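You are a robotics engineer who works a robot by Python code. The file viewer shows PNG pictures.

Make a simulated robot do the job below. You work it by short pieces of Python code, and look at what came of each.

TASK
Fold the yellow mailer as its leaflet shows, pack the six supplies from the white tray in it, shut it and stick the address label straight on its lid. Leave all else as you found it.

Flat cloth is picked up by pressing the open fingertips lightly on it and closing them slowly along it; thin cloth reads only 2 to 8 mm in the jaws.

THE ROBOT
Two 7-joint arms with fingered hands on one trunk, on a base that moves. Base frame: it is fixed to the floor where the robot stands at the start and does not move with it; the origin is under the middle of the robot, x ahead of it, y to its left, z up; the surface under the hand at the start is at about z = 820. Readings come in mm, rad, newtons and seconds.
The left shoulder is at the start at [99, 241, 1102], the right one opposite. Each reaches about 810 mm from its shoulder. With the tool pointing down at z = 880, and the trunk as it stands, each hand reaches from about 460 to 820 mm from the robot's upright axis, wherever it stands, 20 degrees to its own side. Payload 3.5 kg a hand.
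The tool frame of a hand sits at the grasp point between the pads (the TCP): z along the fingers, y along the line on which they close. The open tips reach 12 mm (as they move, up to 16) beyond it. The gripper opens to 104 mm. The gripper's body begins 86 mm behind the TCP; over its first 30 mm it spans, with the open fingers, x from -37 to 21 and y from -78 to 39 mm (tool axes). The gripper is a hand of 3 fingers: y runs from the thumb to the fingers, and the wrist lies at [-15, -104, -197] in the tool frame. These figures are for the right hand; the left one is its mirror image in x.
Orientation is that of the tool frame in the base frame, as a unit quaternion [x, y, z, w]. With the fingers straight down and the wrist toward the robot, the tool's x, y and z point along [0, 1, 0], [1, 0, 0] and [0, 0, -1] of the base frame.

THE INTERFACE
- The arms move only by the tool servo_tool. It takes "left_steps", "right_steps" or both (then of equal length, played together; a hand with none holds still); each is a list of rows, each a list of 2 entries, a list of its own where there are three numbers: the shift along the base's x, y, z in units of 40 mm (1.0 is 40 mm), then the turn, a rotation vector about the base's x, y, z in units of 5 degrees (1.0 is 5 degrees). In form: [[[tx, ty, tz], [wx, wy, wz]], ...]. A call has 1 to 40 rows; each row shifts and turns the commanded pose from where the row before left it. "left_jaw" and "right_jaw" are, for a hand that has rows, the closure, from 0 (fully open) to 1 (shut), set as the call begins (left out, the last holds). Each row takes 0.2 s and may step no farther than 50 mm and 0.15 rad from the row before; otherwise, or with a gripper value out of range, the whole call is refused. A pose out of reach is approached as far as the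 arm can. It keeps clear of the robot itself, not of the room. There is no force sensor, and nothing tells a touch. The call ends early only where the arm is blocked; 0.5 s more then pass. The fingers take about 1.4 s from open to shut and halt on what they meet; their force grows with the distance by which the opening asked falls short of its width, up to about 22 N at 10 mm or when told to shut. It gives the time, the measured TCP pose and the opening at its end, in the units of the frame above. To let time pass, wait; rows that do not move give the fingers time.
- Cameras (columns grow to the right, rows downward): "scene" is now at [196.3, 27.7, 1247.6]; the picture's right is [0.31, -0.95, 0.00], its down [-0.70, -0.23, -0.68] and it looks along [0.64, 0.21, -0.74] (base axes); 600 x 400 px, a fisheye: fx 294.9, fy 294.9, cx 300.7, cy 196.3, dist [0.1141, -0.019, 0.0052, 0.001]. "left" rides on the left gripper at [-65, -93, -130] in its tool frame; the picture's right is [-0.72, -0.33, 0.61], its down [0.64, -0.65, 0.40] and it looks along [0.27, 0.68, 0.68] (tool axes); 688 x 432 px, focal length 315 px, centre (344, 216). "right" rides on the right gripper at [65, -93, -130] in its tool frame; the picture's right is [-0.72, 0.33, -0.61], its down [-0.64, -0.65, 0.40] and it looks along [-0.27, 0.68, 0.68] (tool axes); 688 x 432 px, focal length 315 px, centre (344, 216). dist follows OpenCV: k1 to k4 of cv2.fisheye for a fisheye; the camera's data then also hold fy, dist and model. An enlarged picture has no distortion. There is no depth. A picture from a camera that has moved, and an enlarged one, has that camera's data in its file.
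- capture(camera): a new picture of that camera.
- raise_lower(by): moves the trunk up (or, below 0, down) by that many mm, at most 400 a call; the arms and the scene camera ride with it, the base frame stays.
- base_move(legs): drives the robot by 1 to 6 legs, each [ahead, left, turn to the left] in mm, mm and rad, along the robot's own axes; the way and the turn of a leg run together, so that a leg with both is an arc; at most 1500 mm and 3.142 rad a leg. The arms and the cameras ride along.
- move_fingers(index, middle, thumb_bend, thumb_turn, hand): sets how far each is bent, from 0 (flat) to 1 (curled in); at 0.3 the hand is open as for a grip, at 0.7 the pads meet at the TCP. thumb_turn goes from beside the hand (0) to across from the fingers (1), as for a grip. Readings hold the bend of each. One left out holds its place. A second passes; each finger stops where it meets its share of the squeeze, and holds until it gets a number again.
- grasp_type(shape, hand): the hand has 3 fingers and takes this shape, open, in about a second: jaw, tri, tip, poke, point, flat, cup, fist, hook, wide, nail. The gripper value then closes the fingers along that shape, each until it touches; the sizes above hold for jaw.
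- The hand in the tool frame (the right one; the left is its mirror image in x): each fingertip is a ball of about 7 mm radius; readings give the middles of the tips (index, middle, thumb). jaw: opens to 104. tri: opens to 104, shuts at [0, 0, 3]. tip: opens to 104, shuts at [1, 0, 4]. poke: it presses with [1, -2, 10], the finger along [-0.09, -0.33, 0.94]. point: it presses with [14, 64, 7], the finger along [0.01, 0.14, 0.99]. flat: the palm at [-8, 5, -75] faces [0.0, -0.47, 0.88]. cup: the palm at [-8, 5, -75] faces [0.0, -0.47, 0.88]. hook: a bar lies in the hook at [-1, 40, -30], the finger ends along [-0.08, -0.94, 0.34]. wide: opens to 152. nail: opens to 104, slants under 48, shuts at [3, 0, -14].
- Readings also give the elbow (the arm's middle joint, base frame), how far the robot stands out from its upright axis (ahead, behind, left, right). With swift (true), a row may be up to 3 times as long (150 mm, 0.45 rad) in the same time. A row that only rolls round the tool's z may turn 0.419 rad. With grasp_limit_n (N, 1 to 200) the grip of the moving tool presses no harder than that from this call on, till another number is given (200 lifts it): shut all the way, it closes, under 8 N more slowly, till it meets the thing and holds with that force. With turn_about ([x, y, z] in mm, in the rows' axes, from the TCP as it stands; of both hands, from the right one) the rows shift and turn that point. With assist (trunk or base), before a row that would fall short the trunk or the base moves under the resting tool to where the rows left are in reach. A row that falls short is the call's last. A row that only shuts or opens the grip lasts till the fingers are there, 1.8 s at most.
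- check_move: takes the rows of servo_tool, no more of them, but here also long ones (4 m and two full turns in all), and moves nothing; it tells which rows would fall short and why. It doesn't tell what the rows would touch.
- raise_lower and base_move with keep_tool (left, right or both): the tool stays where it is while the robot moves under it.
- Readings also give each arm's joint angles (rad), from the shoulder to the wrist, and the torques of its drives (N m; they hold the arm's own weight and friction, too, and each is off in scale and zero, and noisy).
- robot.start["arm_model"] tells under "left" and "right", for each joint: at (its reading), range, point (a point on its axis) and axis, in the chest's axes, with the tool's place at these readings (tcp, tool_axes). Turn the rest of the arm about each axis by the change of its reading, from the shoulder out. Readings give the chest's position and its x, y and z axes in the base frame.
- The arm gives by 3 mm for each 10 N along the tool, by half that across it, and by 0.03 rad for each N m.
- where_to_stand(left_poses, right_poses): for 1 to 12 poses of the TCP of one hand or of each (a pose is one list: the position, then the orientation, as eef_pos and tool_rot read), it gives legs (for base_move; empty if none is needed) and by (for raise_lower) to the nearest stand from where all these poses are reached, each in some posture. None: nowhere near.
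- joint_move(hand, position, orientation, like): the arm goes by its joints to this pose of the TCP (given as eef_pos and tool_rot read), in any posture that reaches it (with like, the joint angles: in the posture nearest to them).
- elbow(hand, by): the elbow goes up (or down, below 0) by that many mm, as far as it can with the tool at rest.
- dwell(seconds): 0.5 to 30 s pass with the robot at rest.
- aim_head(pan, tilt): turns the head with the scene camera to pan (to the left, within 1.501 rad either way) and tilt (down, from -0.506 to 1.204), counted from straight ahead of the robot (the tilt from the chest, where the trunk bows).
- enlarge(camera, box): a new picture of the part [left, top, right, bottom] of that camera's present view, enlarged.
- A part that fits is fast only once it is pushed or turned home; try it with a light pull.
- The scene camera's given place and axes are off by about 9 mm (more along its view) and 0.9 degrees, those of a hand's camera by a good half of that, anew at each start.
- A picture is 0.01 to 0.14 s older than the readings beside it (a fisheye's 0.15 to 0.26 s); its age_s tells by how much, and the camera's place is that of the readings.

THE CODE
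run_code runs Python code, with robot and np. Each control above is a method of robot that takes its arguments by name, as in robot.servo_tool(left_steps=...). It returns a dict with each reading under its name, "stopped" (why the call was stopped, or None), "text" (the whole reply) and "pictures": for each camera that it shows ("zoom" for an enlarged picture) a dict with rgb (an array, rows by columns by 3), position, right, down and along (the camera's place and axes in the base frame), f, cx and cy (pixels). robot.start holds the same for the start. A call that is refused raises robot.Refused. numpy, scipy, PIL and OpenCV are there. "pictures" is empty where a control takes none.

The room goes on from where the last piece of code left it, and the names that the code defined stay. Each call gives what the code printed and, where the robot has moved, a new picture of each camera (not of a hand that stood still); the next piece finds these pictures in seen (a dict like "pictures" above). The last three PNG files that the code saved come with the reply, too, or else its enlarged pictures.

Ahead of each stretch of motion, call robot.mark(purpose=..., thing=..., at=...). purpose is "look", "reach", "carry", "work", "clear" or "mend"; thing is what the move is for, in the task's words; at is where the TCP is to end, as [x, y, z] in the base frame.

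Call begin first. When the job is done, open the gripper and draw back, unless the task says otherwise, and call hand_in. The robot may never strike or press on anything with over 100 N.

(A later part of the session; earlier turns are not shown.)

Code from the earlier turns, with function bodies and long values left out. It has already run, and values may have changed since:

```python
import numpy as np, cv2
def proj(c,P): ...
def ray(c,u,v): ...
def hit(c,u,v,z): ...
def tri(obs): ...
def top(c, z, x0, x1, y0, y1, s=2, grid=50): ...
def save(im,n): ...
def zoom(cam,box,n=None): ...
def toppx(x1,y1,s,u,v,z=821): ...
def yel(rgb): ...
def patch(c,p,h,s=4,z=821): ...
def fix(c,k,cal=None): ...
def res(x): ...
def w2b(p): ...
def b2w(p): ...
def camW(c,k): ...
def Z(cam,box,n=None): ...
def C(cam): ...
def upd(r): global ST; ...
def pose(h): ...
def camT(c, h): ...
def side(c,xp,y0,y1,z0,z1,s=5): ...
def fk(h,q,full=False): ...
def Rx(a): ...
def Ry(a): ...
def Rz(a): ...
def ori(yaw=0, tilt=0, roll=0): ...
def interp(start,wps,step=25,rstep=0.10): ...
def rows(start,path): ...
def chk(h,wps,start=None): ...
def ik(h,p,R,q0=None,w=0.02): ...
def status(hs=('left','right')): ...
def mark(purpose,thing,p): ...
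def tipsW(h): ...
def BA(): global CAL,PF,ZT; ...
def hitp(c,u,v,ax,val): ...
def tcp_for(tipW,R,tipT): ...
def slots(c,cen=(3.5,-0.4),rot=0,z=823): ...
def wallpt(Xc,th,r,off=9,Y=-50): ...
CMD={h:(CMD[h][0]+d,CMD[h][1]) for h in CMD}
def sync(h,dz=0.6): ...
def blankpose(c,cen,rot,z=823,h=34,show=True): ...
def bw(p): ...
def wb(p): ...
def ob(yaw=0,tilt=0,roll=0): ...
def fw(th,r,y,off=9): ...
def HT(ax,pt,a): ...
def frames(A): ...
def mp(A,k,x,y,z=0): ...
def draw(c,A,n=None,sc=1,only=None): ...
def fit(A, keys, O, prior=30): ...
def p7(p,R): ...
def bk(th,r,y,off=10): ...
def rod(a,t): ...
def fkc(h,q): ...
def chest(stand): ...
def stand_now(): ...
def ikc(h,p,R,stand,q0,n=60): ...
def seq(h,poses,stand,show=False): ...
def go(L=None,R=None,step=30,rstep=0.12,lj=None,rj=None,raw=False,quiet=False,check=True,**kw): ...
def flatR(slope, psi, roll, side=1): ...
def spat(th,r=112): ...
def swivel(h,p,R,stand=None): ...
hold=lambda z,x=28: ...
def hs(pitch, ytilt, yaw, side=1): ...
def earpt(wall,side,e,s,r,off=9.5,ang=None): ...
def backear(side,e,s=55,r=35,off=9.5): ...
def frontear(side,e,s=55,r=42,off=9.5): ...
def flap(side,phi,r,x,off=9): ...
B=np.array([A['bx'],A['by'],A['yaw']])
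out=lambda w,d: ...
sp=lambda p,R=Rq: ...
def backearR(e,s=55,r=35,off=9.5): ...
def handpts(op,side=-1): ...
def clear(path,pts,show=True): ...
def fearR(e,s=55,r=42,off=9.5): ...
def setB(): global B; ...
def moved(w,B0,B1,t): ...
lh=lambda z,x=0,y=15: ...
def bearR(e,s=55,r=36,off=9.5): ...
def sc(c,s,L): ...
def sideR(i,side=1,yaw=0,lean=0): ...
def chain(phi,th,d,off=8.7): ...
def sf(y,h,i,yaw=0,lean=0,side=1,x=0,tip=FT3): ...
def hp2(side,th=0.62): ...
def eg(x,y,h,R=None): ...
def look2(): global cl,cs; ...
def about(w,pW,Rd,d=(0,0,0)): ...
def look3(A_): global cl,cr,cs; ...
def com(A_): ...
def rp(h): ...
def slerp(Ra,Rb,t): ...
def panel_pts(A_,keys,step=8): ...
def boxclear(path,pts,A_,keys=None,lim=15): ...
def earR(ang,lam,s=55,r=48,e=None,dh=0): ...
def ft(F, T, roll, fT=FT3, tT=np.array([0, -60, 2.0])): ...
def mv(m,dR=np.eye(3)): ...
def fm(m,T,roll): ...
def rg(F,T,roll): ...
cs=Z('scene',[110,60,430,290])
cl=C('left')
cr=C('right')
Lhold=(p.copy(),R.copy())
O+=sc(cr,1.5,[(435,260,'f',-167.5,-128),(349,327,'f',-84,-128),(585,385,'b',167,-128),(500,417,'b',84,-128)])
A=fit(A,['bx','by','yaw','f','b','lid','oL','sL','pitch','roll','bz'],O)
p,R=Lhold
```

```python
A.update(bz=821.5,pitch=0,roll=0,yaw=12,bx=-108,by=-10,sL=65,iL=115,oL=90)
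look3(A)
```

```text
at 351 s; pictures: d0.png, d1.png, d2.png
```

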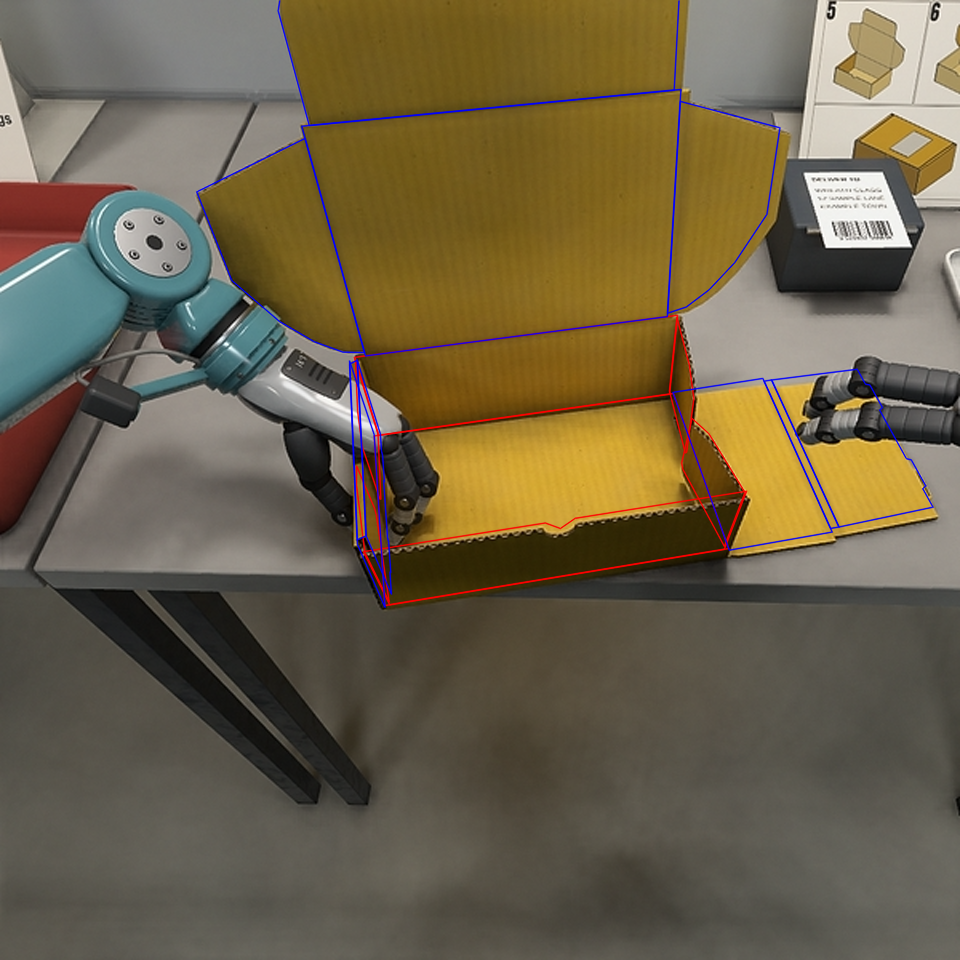

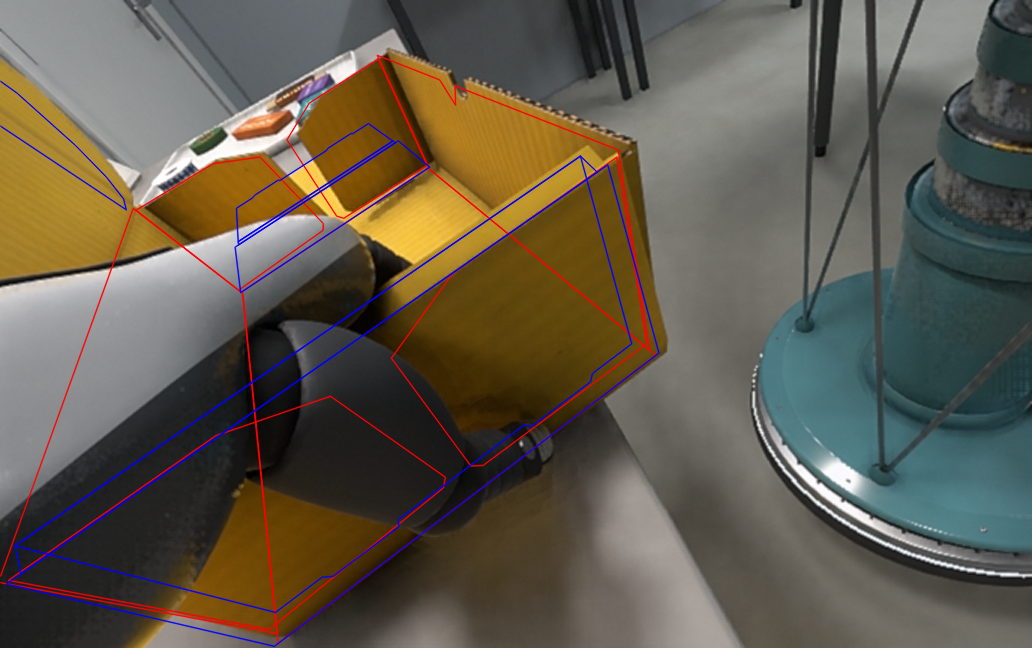

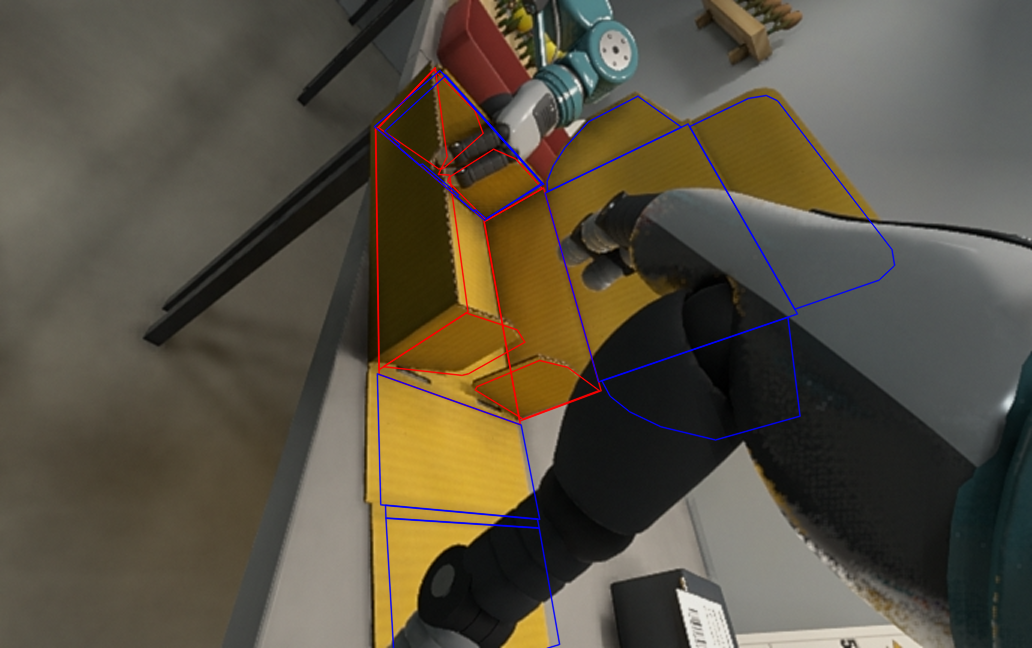

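```python
b0=np.array([-111.5,-10.5,821.5]);b1=np.array([-124,-14,821.5])
w=CMD['left'];w=(w[0]+[0,0,-1.5],w[1])
Lp=[about(w,b0,Rz(-14*t),(b1-b0)*t) for t in np.linspace(0,1,13)[1:]]
A.update(bx=-124,by=-14,yaw=-2.3);setB()
Rh=sf(-126,128,15,yaw=10,side=-1,x=-58,tip=np.array([-2.5,7,4]))
print(Rh[0],Rh[1].round(2),CMD['right'][1].round(2))
Rp=interp(CMD['right'],[((CMD['right'][0]+Rh[0])/2+[0,0,20],slerp(CMD['right'][1],Rh[1],0.5)),Rh],step=32)
print(len(Lp),len(Rp))
print(robot.check_move(left_steps=rows(CMD['left'],Lp),right_steps=rows(CMD['right'],Rp[:12]))['text'][:600])
```

```text
[-181.    107.14  951.55] [[-0.98  0.21  0.06]
 [ 0.21  0.94  0.25]
 [ 0.    0.26 -0.97]] [[-0.92  0.28  0.28]
 [ 0.33  0.93  0.17]
 [-0.21  0.25 -0.94]]
12 12
every row is in reach
left fingertips at the last pose, as now bent (base frame): [[467.0, 480.0, 836.0], [481.0, 471.0, 832.0], [482.0, 493.0, 836.0]]
right fingertips at the last pose, as now bent (base frame): [[475.0, 557.0, 986.0], [490.0, 549.0, 985.0], [394.0, 418.0, 944.0]]
at 351 s; pictures: scene
```

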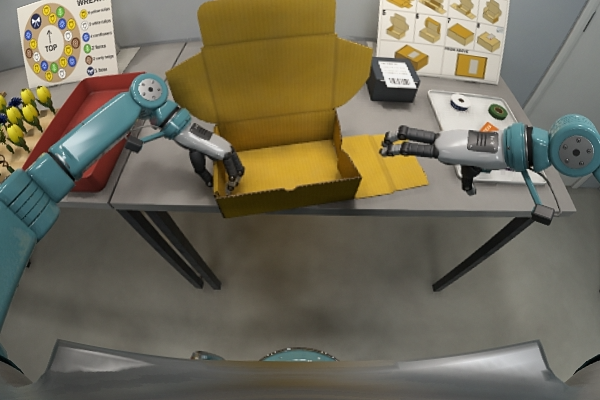

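```python
mark('work','mailer: turn it square, right fingertips to the left spine',Rh[0])
go(L=Lp,R=Rp,raw=True,rj=1.0)
look3(A)
```

```text
left p [-142.4, 119.9, 835.8] err [-0.3, 0.3, -1.2] [0.3, -0.2, 0.1] w 13.8 bend [0.65, 0.68, 0.68, 1.0]
   tipsW [[-151.8, 106.3, 836.5], [-136.3, 105.7, 832.4], [-142.7, 125.4, 834.4]] tipsT [[-5.9, 15.3, 2.2], [9.9, 12.3, 1.0], [-1.1, -5.4, 1.5]]
   q [1.26, 0.39, -1.13, 0.84, 1.83, -1.66, -1.34] tq [9.19, -0.06, 4.25, 2.33, 0.33, 0.05, -0.1] elb [-309.0, 288.0, 1055.0]
right p [-180.6, 106.4, 951.7] err [0.4, -0.8, 0.1] [-0.2, 0.0, 0.1] w 78.3 bend [0.46, 0.42, 0.36, 0.98]
   tipsW [[-178.4, 145.0, 956.6], [-160.8, 146.4, 959.2], [-189.9, 60.0, 935.1]] tipsT [[6.0, 38.2, 5.1], [-10.9, 43.8, 3.9], [-0.7, -50.0, 3.9]]
   q [1.62, 0.2, -1.64, 1.61, 1.35, -0.58, 0.15] tq [13.29, -0.11, 6.84, 0.63, -0.06, 0.83, 0.08] elb [-260.0, -314.0, 1142.0]
at 354 s; pictures: scene, right, left, d0.png, d1.png, d2.png
```

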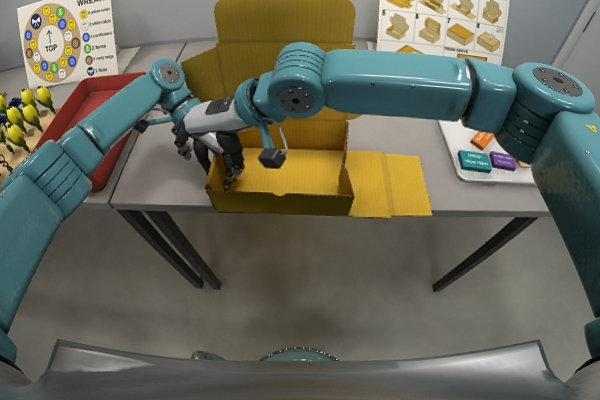

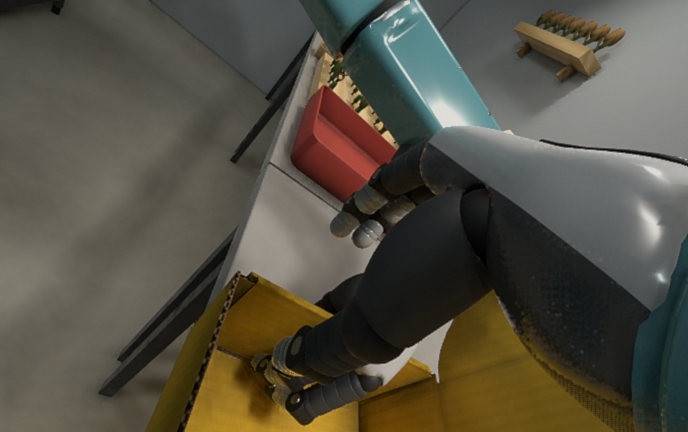

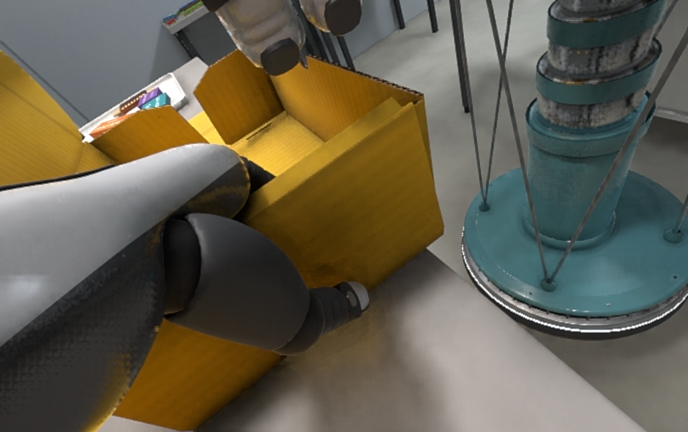

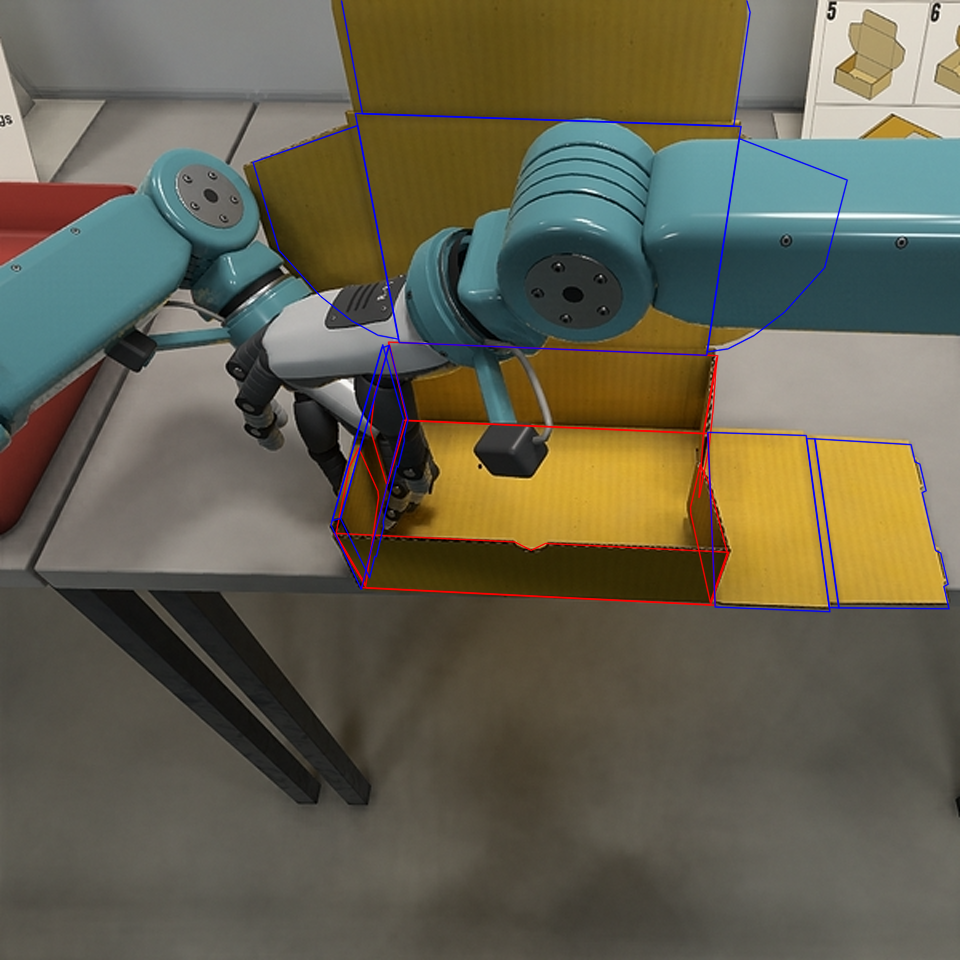

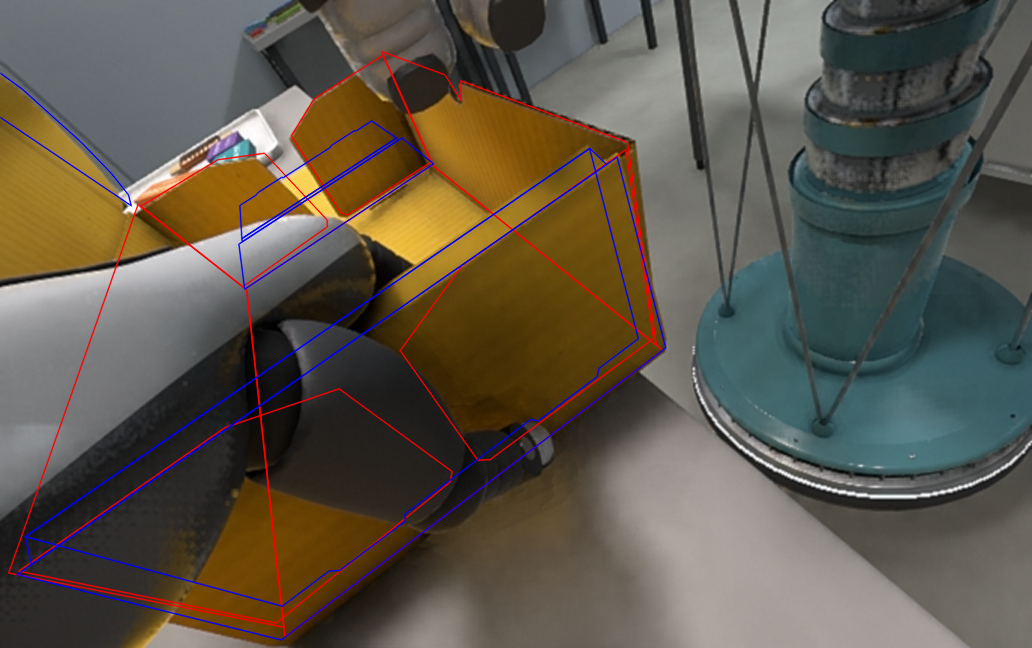

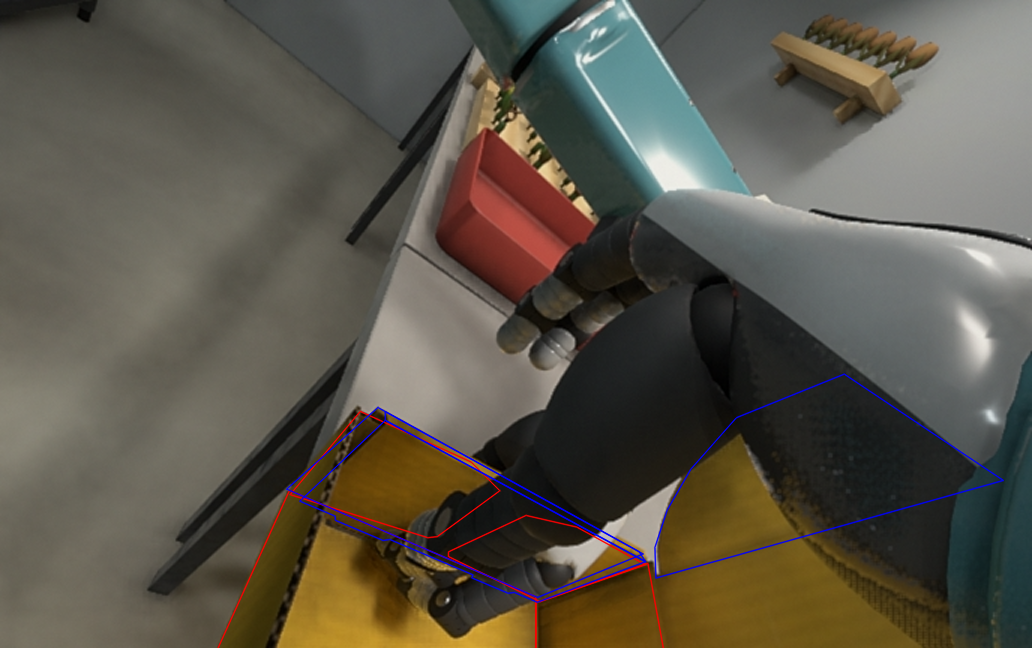

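```python
r=robot.capture(camera='scene');print(r['text'][:1500])
```

```text
taken
at 356 s; pictures: none, as the robot has not moved
```

```python
print(r.keys())
look3(A)
t=robot.check_move(right_steps=[[[0,0,0],[0,0,0]]]);print(t['text'])
```

```text
dict_keys(['stopped', 'text', 'taken', 'pictures'])
every row is in reach
right fingertips at the last pose, as now bent (base frame): [[437.0, 497.0, 949.0], [454.0, 491.0, 950.0], [432.0, 477.0, 944.0]]
at 356 s; pictures: scene, right, d0.png, d1.png, d2.png
```

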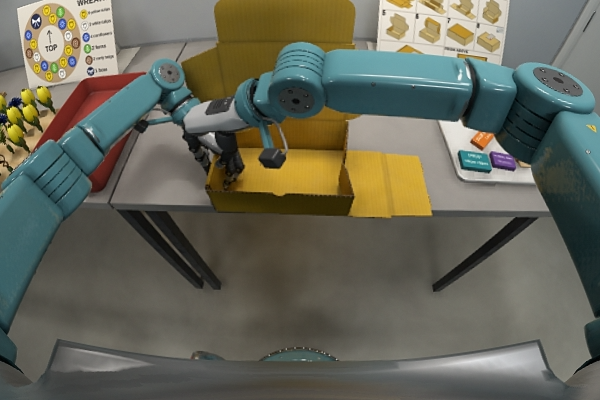

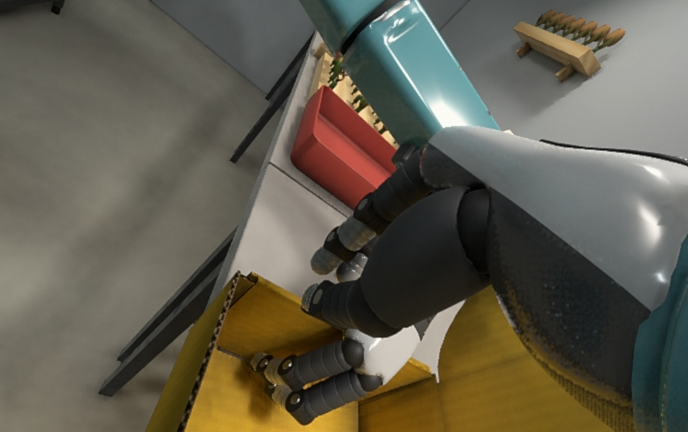

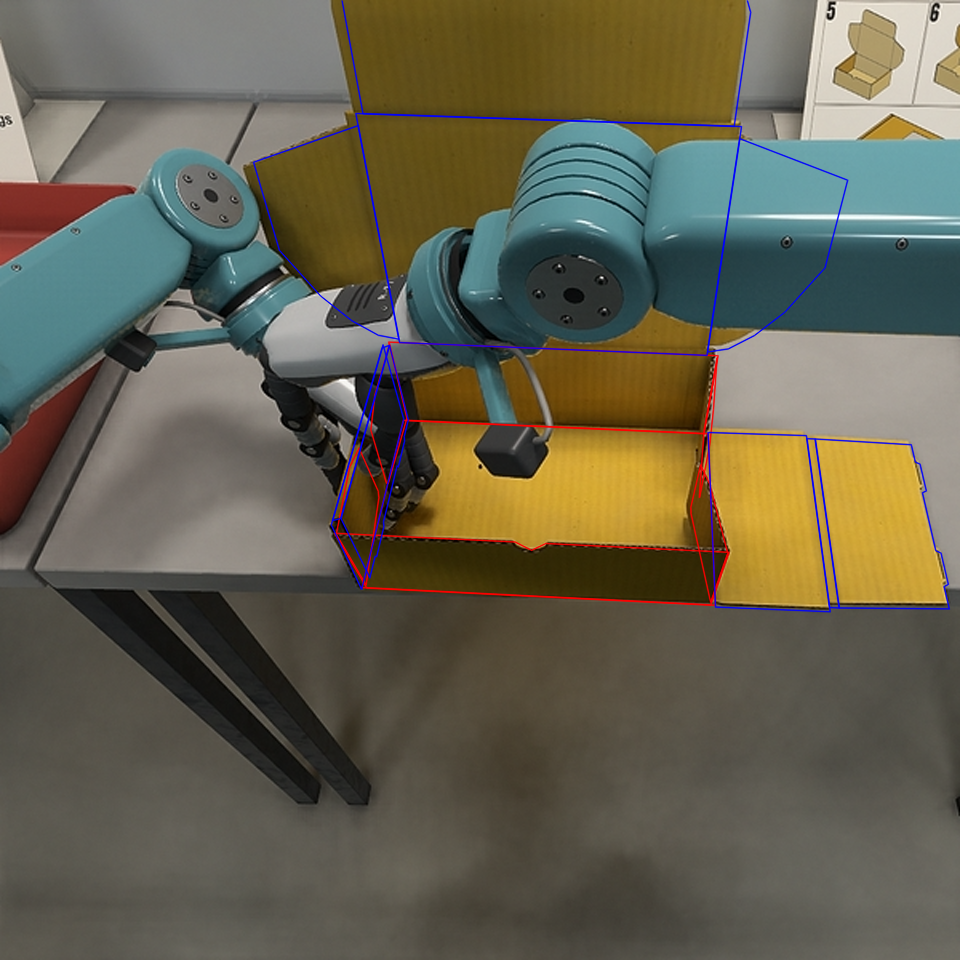

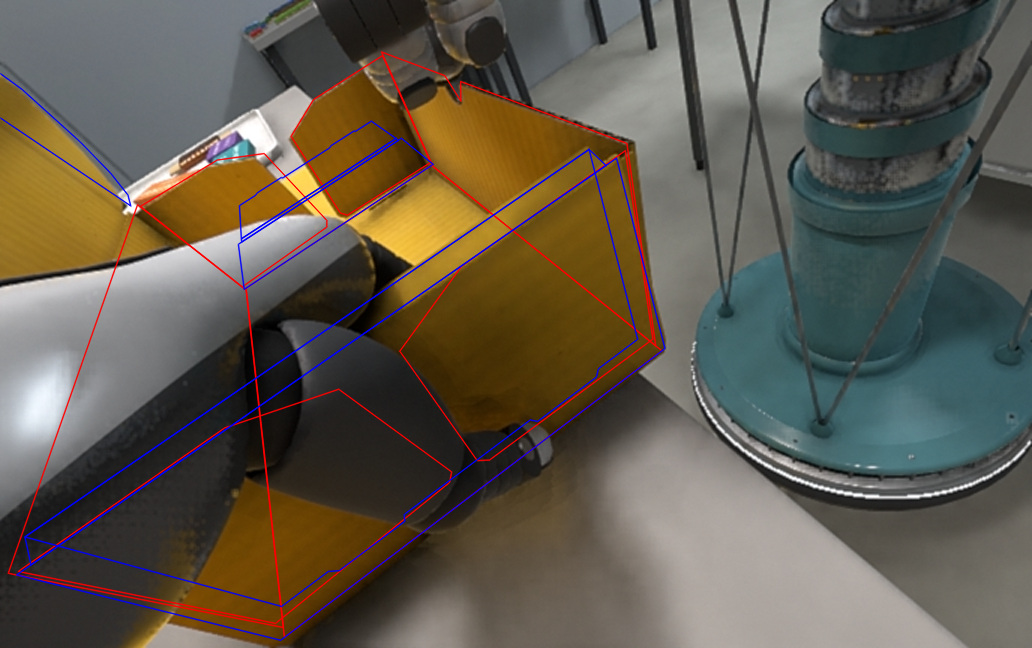

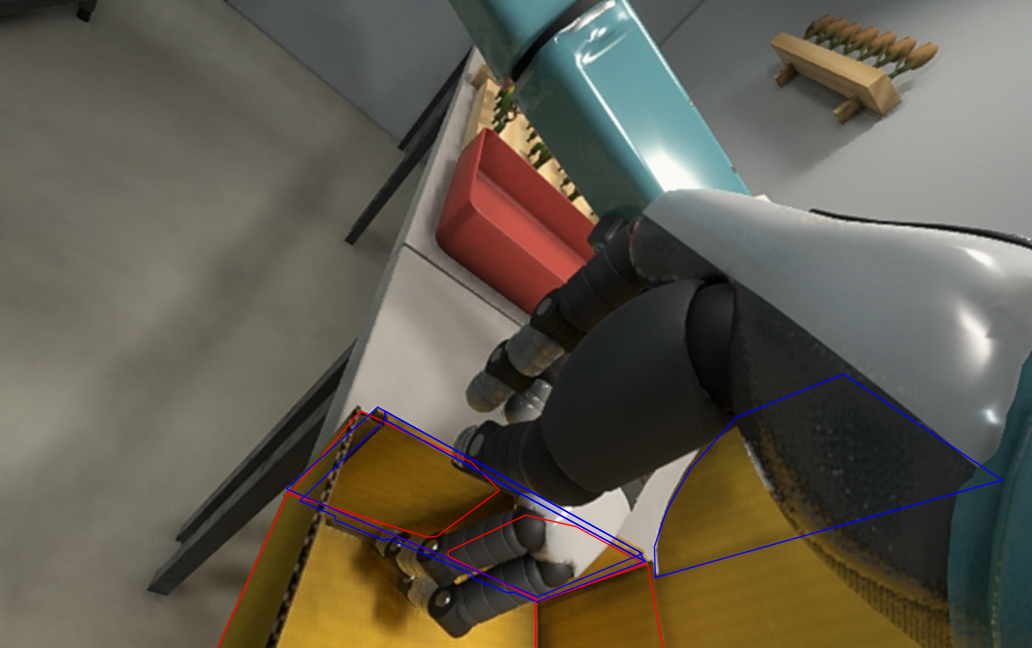

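```python
A.update(bx=-124.5,by=-12.5,yaw=-1.8);setB()
TP=np.array([-2.5,7,4])
def prs(h,y=125.5,x=-58,i=12): return sf(-y,h,i,yaw=2,side=-1,x=x,tip=TP)
mark('work','left side wall of the mailer: press the spine down so the tabs go home',prs(90)[0])
go(R=[prs(118),prs(108),prs(101),prs(96),prs(92),prs(88)],raw=True,rj=1.0,grasp_limit_n=200)
print([wb(t).round(1) for t in tipsW('right')])
go(L=[CMD['left']],raw=True,lj=1.0,grasp_limit_n=8)
status(('right',))
c2=Z('left',[250,40,470,200],'z1.png');c1=Z('right',[200,310,300,400],'z0.png')
```

```text
Traceback (most recent call last):
  File "code197", line 5, in <module>
    go(R=[prs(118),prs(108),prs(101),prs(96),prs(92),prs(88)],raw=True,rj=1.0,grasp_limit_n=200)
    ~~^^^^^^^^^^^^^^^^^^^^^^^^^^^^^^^^^^^^^^^^^^^^^^^^^^^^^^^^^^^^^^^^^^^^^^^^^^^^^^^^^^^^^^^^^^
  File "code48", line 14, in go
    r=upd(robot.servo_tool(**a,**kw))
          ~~~~~~~~~~~~~~~~^^^^^^^^^^
Refused: row 1 steps farther than a row can; nothing moved
at 356 s; pictures: scene
```

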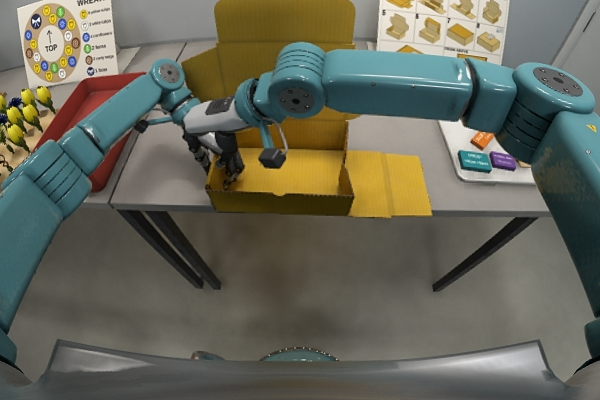

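```python
go(R=[(*prs(104),12),(*prs(88),4)],rj=1.0,grasp_limit_n=200)
print([wb(t).round(1) for t in tipsW('right')])
go(L=[CMD['left']],raw=True,lj=1.0,grasp_limit_n=8)
status(('right',))
c2=Z('left',[250,40,470,200],'z1.png');c1=Z('right',[200,310,300,400],'z0.png')
```

```text
right p [-181.1, 105.7, 918.4] err [0.5, -1.6, 6.4] [0.4, -0.3, 0.1] w 0.1 bend [0.71, 0.72, 0.73, 1.0]
   tipsW [[-186.7, 108.8, 914.6], [-170.9, 106.2, 915.7], [-179.8, 104.3, 916.9]] tipsT [[5.8, 1.9, 4.3], [-10.1, 0.6, 3.0], [-1.4, -1.6, 1.2]]
   q [1.54, 0.15, -1.62, 1.46, 1.61, -0.63, -0.28] tq [8.64, -0.48, 1.67, 0.11, -0.17, -0.86, -0.14] elb [-263.0, -300.0, 1119.0]
[array([-65.9, 119.3, 914.6]), array([-50.1, 117.2, 915.7]), array([-58.9, 115. , 916.9])]
left p [-142.7, 119.4, 836.0] err [-0.5, -0.2, -1.0] [0.4, -0.4, 0.2] w 14.5 bend [0.65, 0.68, 0.67, 1.0]
   tipsW [[-153.1, 106.3, 835.7], [-136.0, 104.2, 832.2], [-140.7, 124.6, 834.9]] tipsT [[-6.6, 15.0, 3.4], [10.7, 13.2, 1.1], [1.0, -5.5, 0.5]]
   q [1.26, 0.39, -1.13, 0.83, 1.83, -1.66, -1.34] tq [8.91, 0.46, 4.45, 2.66, 0.29, -0.09, -0.08] elb [-309.0, 288.0, 1057.0]
right p [-181.1, 105.8, 918.4] err [0.4, -1.5, 6.4] [0.4, -0.3, 0.1] w 0.1 bend [0.71, 0.72, 0.73, 1.0]
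   tipsW [[-186.7, 108.9, 914.6], [-170.9, 106.3, 915.7], [-179.8, 104.4, 916.9]] tipsT [[5.8, 1.9, 4.3], [-10.1, 0.6, 3.0], [-1.4, -1.6, 1.2]]
   q [1.54, 0.15, -1.62, 1.46, 1.61, -0.63, -0.28] tq [9.2, -0.32, 1.39, 0.4, -0.22, -0.74, -0.11] elb [-263.0, -300.0, 1119.0]
at 358 s; pictures: scene, right, z1.png, z0.png
```

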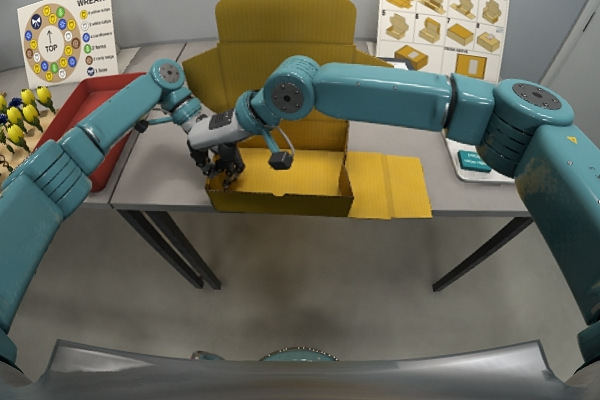

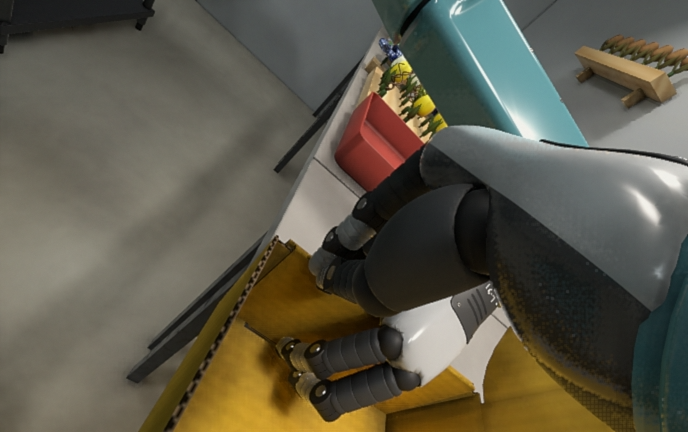

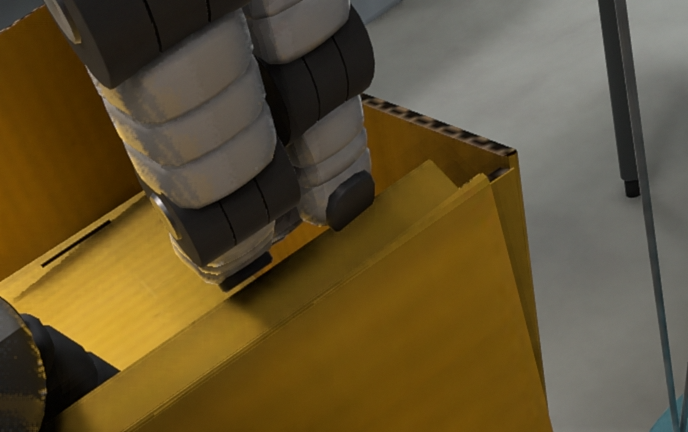

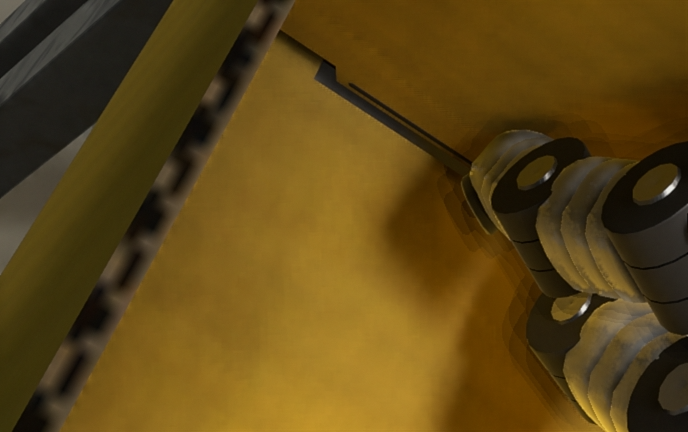

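```python
TP=np.array([-2.5,1.3,3.7])
go(R=[prs(96,120.5),prs(96,125.5),prs(91,126),prs(86,126),prs(82,126),prs(79,126),prs(79,126)],raw=True)
print([wb(t).round(1) for t in tipsW('right')]);status(('left',))
c2=Z('left',[300,50,450,160],'z1.png');c1=Z('right',[210,305,310,385],'z0.png')
```

```text
right p [-180.3, 114.5, 917.5] err [0.9, 1.1, 13.7] [0.8, -0.2, 0.1] w 0.1 bend [0.71, 0.72, 0.7, 1.0]
   tipsW [[-186.1, 115.3, 914.8], [-169.4, 113.9, 915.9], [-179.7, 108.1, 913.0]] tipsT [[5.9, -0.2, 2.7], [-10.9, -0.2, 1.6], [-1.0, -7.2, 3.0]]
   q [1.55, 0.13, -1.63, 1.44, 1.62, -0.62, -0.28] tq [4.28, 0.59, -4.31, -0.74, -0.87, -2.23, -0.36] elb [-264.0, -296.0, 1121.0]
[array([-65.6, 125.8, 914.8]), array([-48.8, 125. , 915.9]), array([-58.9, 118.8, 913. ])]
left p [-142.1, 119.2, 836.4] err [0.1, -0.4, -0.6] [0.4, -0.5, 0.0] w 11.6 bend [0.65, 0.66, 0.69, 1.0]
   tipsW [[-152.5, 106.2, 836.1], [-135.5, 103.4, 831.5], [-140.5, 126.0, 834.2]] tipsT [[-6.6, 15.0, 3.4], [11.1, 13.7, 2.2], [0.6, -7.1, 1.7]]
   q [1.26, 0.39, -1.13, 0.84, 1.83, -1.66, -1.34] tq [8.76, 0.07, 4.06, 2.94, 0.47, -0.31, 0.07] elb [-308.0, 288.0, 1054.0]
at 361 s; pictures: scene, right, left, z1.png, z0.png
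```

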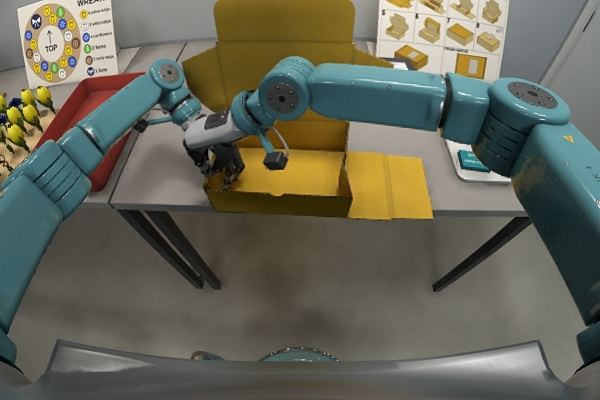

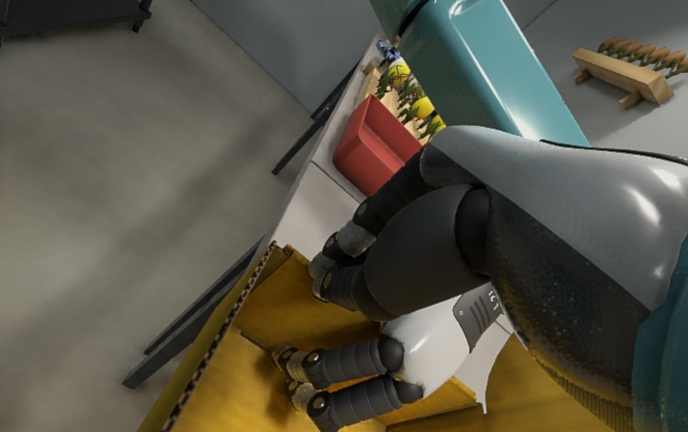

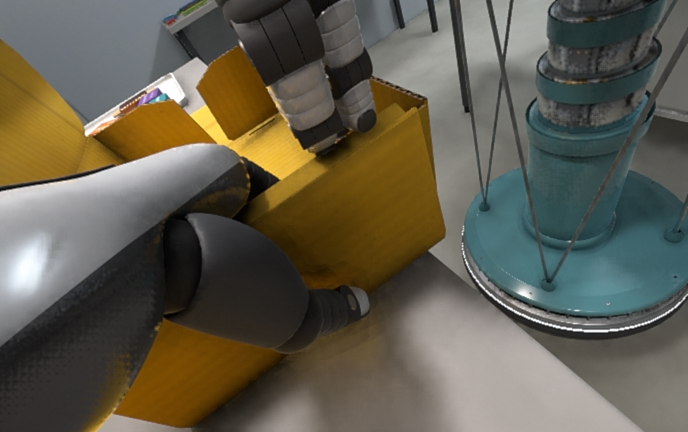

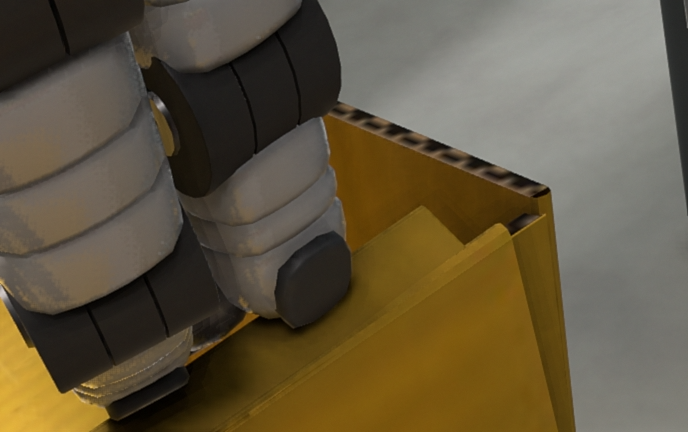

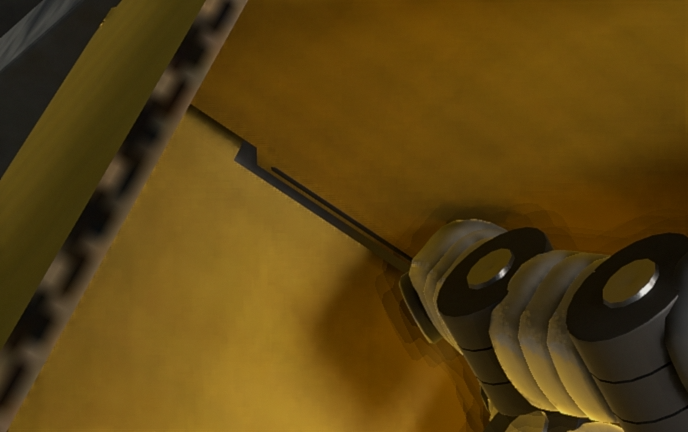

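```python
def jac(c,P): 
    return np.stack([(proj(c,P+Rz(B[2])@d)-proj(c,P-Rz(B[2])@d))/2 for d in np.eye(3)],1)
c2=Z('left',[375,80,440,130],'z1.png')
P=bw([-82,128,906]);print(proj(c2,P),jac(c2,P).round(2))
c1=Z('right',[230,315,280,360],'z0.png')
P=bw([-58,124,823]);print(proj(c1,P),jac(c1,P).round(2))
c3=Z('right',[255,230,315,275],'z2.png')
P=bw([-82,128,906]);print(proj(c3,P),jac(c3,P).round(2))
```

```text
[298.96 244.19] [[-17.09  13.18  -5.31]
 [ 12.01   5.66 -18.9 ]]
[239.03 203.82] [[ 11.38   5.8    7.09]
 [  7.15 -12.14  -4.86]]
[380.33 229.96] [[ 13.69   5.31  10.26]
 [ 10.4  -11.65  -8.49]]
at 363 s; pictures: z1.png, z0.png, z2.png
```

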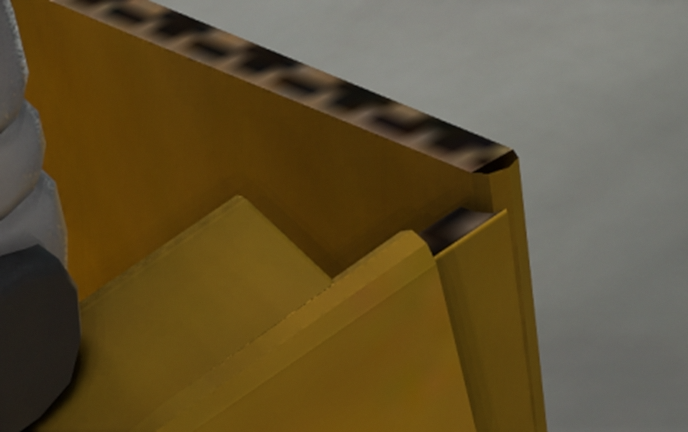

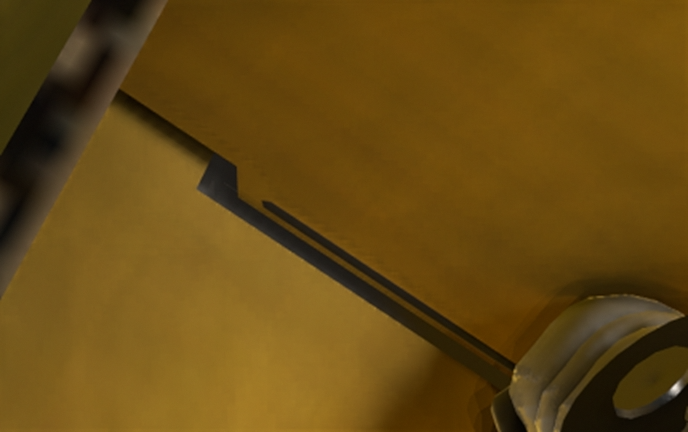

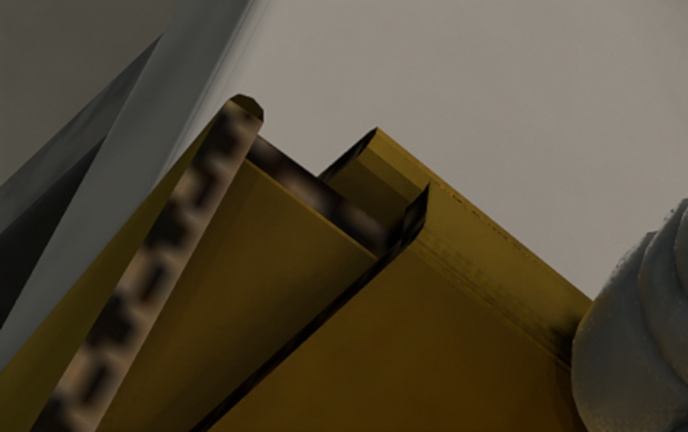

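```python
go(L=[CMD['left']]*4,raw=True,lj=0.74,grasp_limit_n=200)
status(('right',))
c2=Z('left',[375,80,440,130],'z1.png')
c1=Z('right',[230,315,280,360],'z0.png')
c3=Z('right',[255,230,315,275],'z2.png')
```

```text
left p [-141.9, 118.4, 837.9] err [0.2, -1.2, 0.9] [0.1, -0.2, -0.1] w 31.5 bend [0.59, 0.54, 0.59, 1.0]
   tipsW [[-153.7, 99.9, 837.4], [-139.4, 88.4, 832.2], [-138.2, 138.9, 833.3]] tipsT [[-6.5, 20.6, 4.0], [10.9, 28.4, 4.1], [0.2, -21.0, 3.5]]
   q [1.26, 0.4, -1.13, 0.84, 1.83, -1.66, -1.34] tq [8.32, 0.61, 4.07, 2.61, 0.18, 0.26, 0.02] elb [-308.0, 288.0, 1054.0]
right p [-181.0, 113.1, 916.2] err [0.1, -0.2, 12.4] [0.7, -0.3, 0.1] w 0.1 bend [0.71, 0.72, 0.7, 1.0]
   tipsW [[-186.9, 113.9, 913.5], [-170.2, 112.6, 914.6], [-179.5, 106.2, 912.1]] tipsT [[5.9, -0.2, 2.7], [-10.9, -0.2, 1.6], [-2.0, -7.6, 2.5]]
   q [1.55, 0.13, -1.63, 1.44, 1.62, -0.62, -0.29] tq [4.83, -0.03, -3.02, -0.62, -0.75, -1.86, -0.33] elb [-262.0, -293.0, 1119.0]
at 368 s; pictures: scene, left, z1.png, z0.png, z2.png
```

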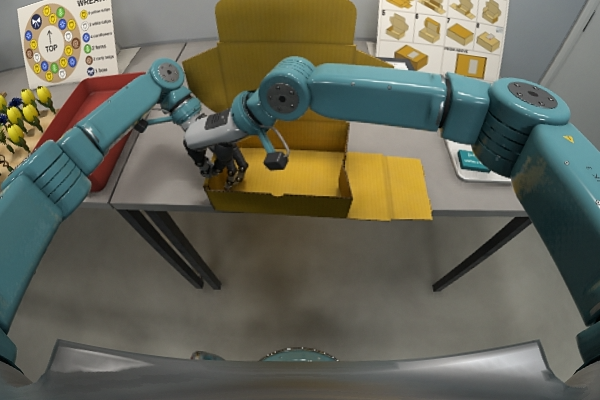

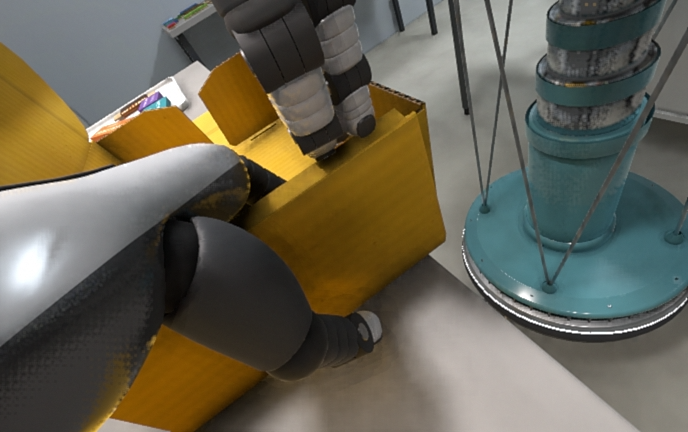

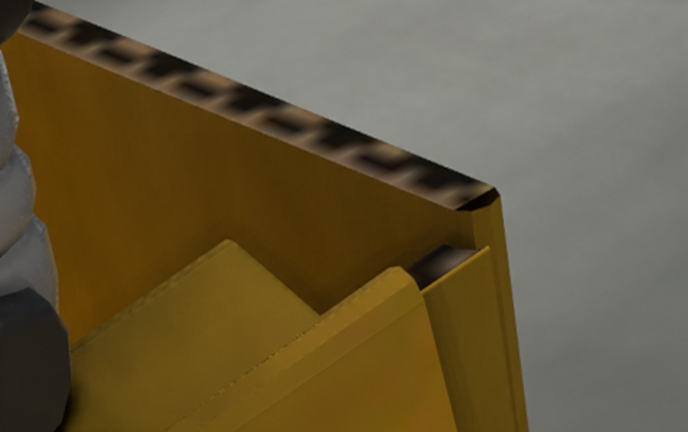

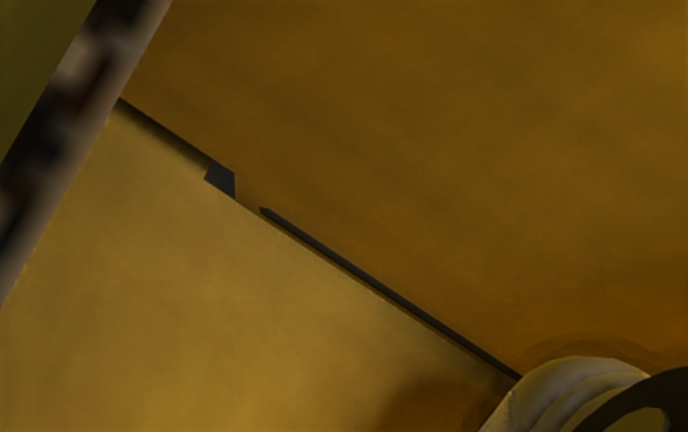

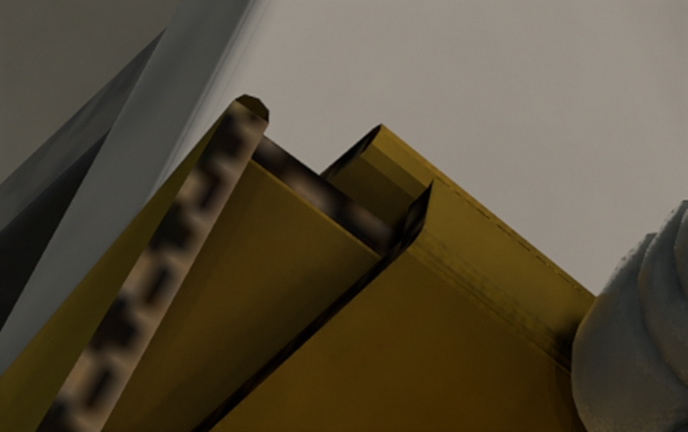

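```python
def push(L=None,R=None,lj=None,rj=None,**kw):
    P={h:p for h,p in (('left',L),('right',R)) if p is not None}
    a={h+'_steps':rows(CMD[h],P[h]) for h in P}
    if lj is not None:a['left_jaw']=lj
    if rj is not None:a['right_jaw']=rj
    r=upd(robot.servo_tool(**a,**kw));first=r['text'].split('time_s')[0].strip()
    if first or r['stopped']: print('NOTE',first,r['stopped'])
    for h in P: CMD[h]=P[h][-1]
    status(tuple(P));return r
r=push(R=[prs(76,126),prs(73,126),prs(70,126),prs(70,126)])
c2=Z('left',[375,80,440,130],'z1.png')
c1=Z('right',[230,315,280,360],'z0.png')
c3=Z('right',[255,230,315,275],'z2.png')
```

```text
right p [-180.1, 114.3, 916.2] err [1.0, 0.9, 21.4] [1.3, -0.2, -0.0] w 0.1 bend [0.71, 0.73, 0.7, 1.0]
   tipsW [[-186.3, 114.0, 913.2], [-168.7, 111.9, 913.5], [-178.6, 107.2, 911.8]] tipsT [[6.2, -1.4, 2.7], [-11.5, -2.3, 2.3], [-2.0, -7.8, 2.7]]
   q [1.54, 0.13, -1.62, 1.43, 1.62, -0.61, -0.29] tq [0.71, 0.14, -8.97, -1.07, -1.24, -3.45, -0.44] elb [-264.0, -296.0, 1116.0]
at 372 s; pictures: scene, z1.png, z0.png, z2.png
```

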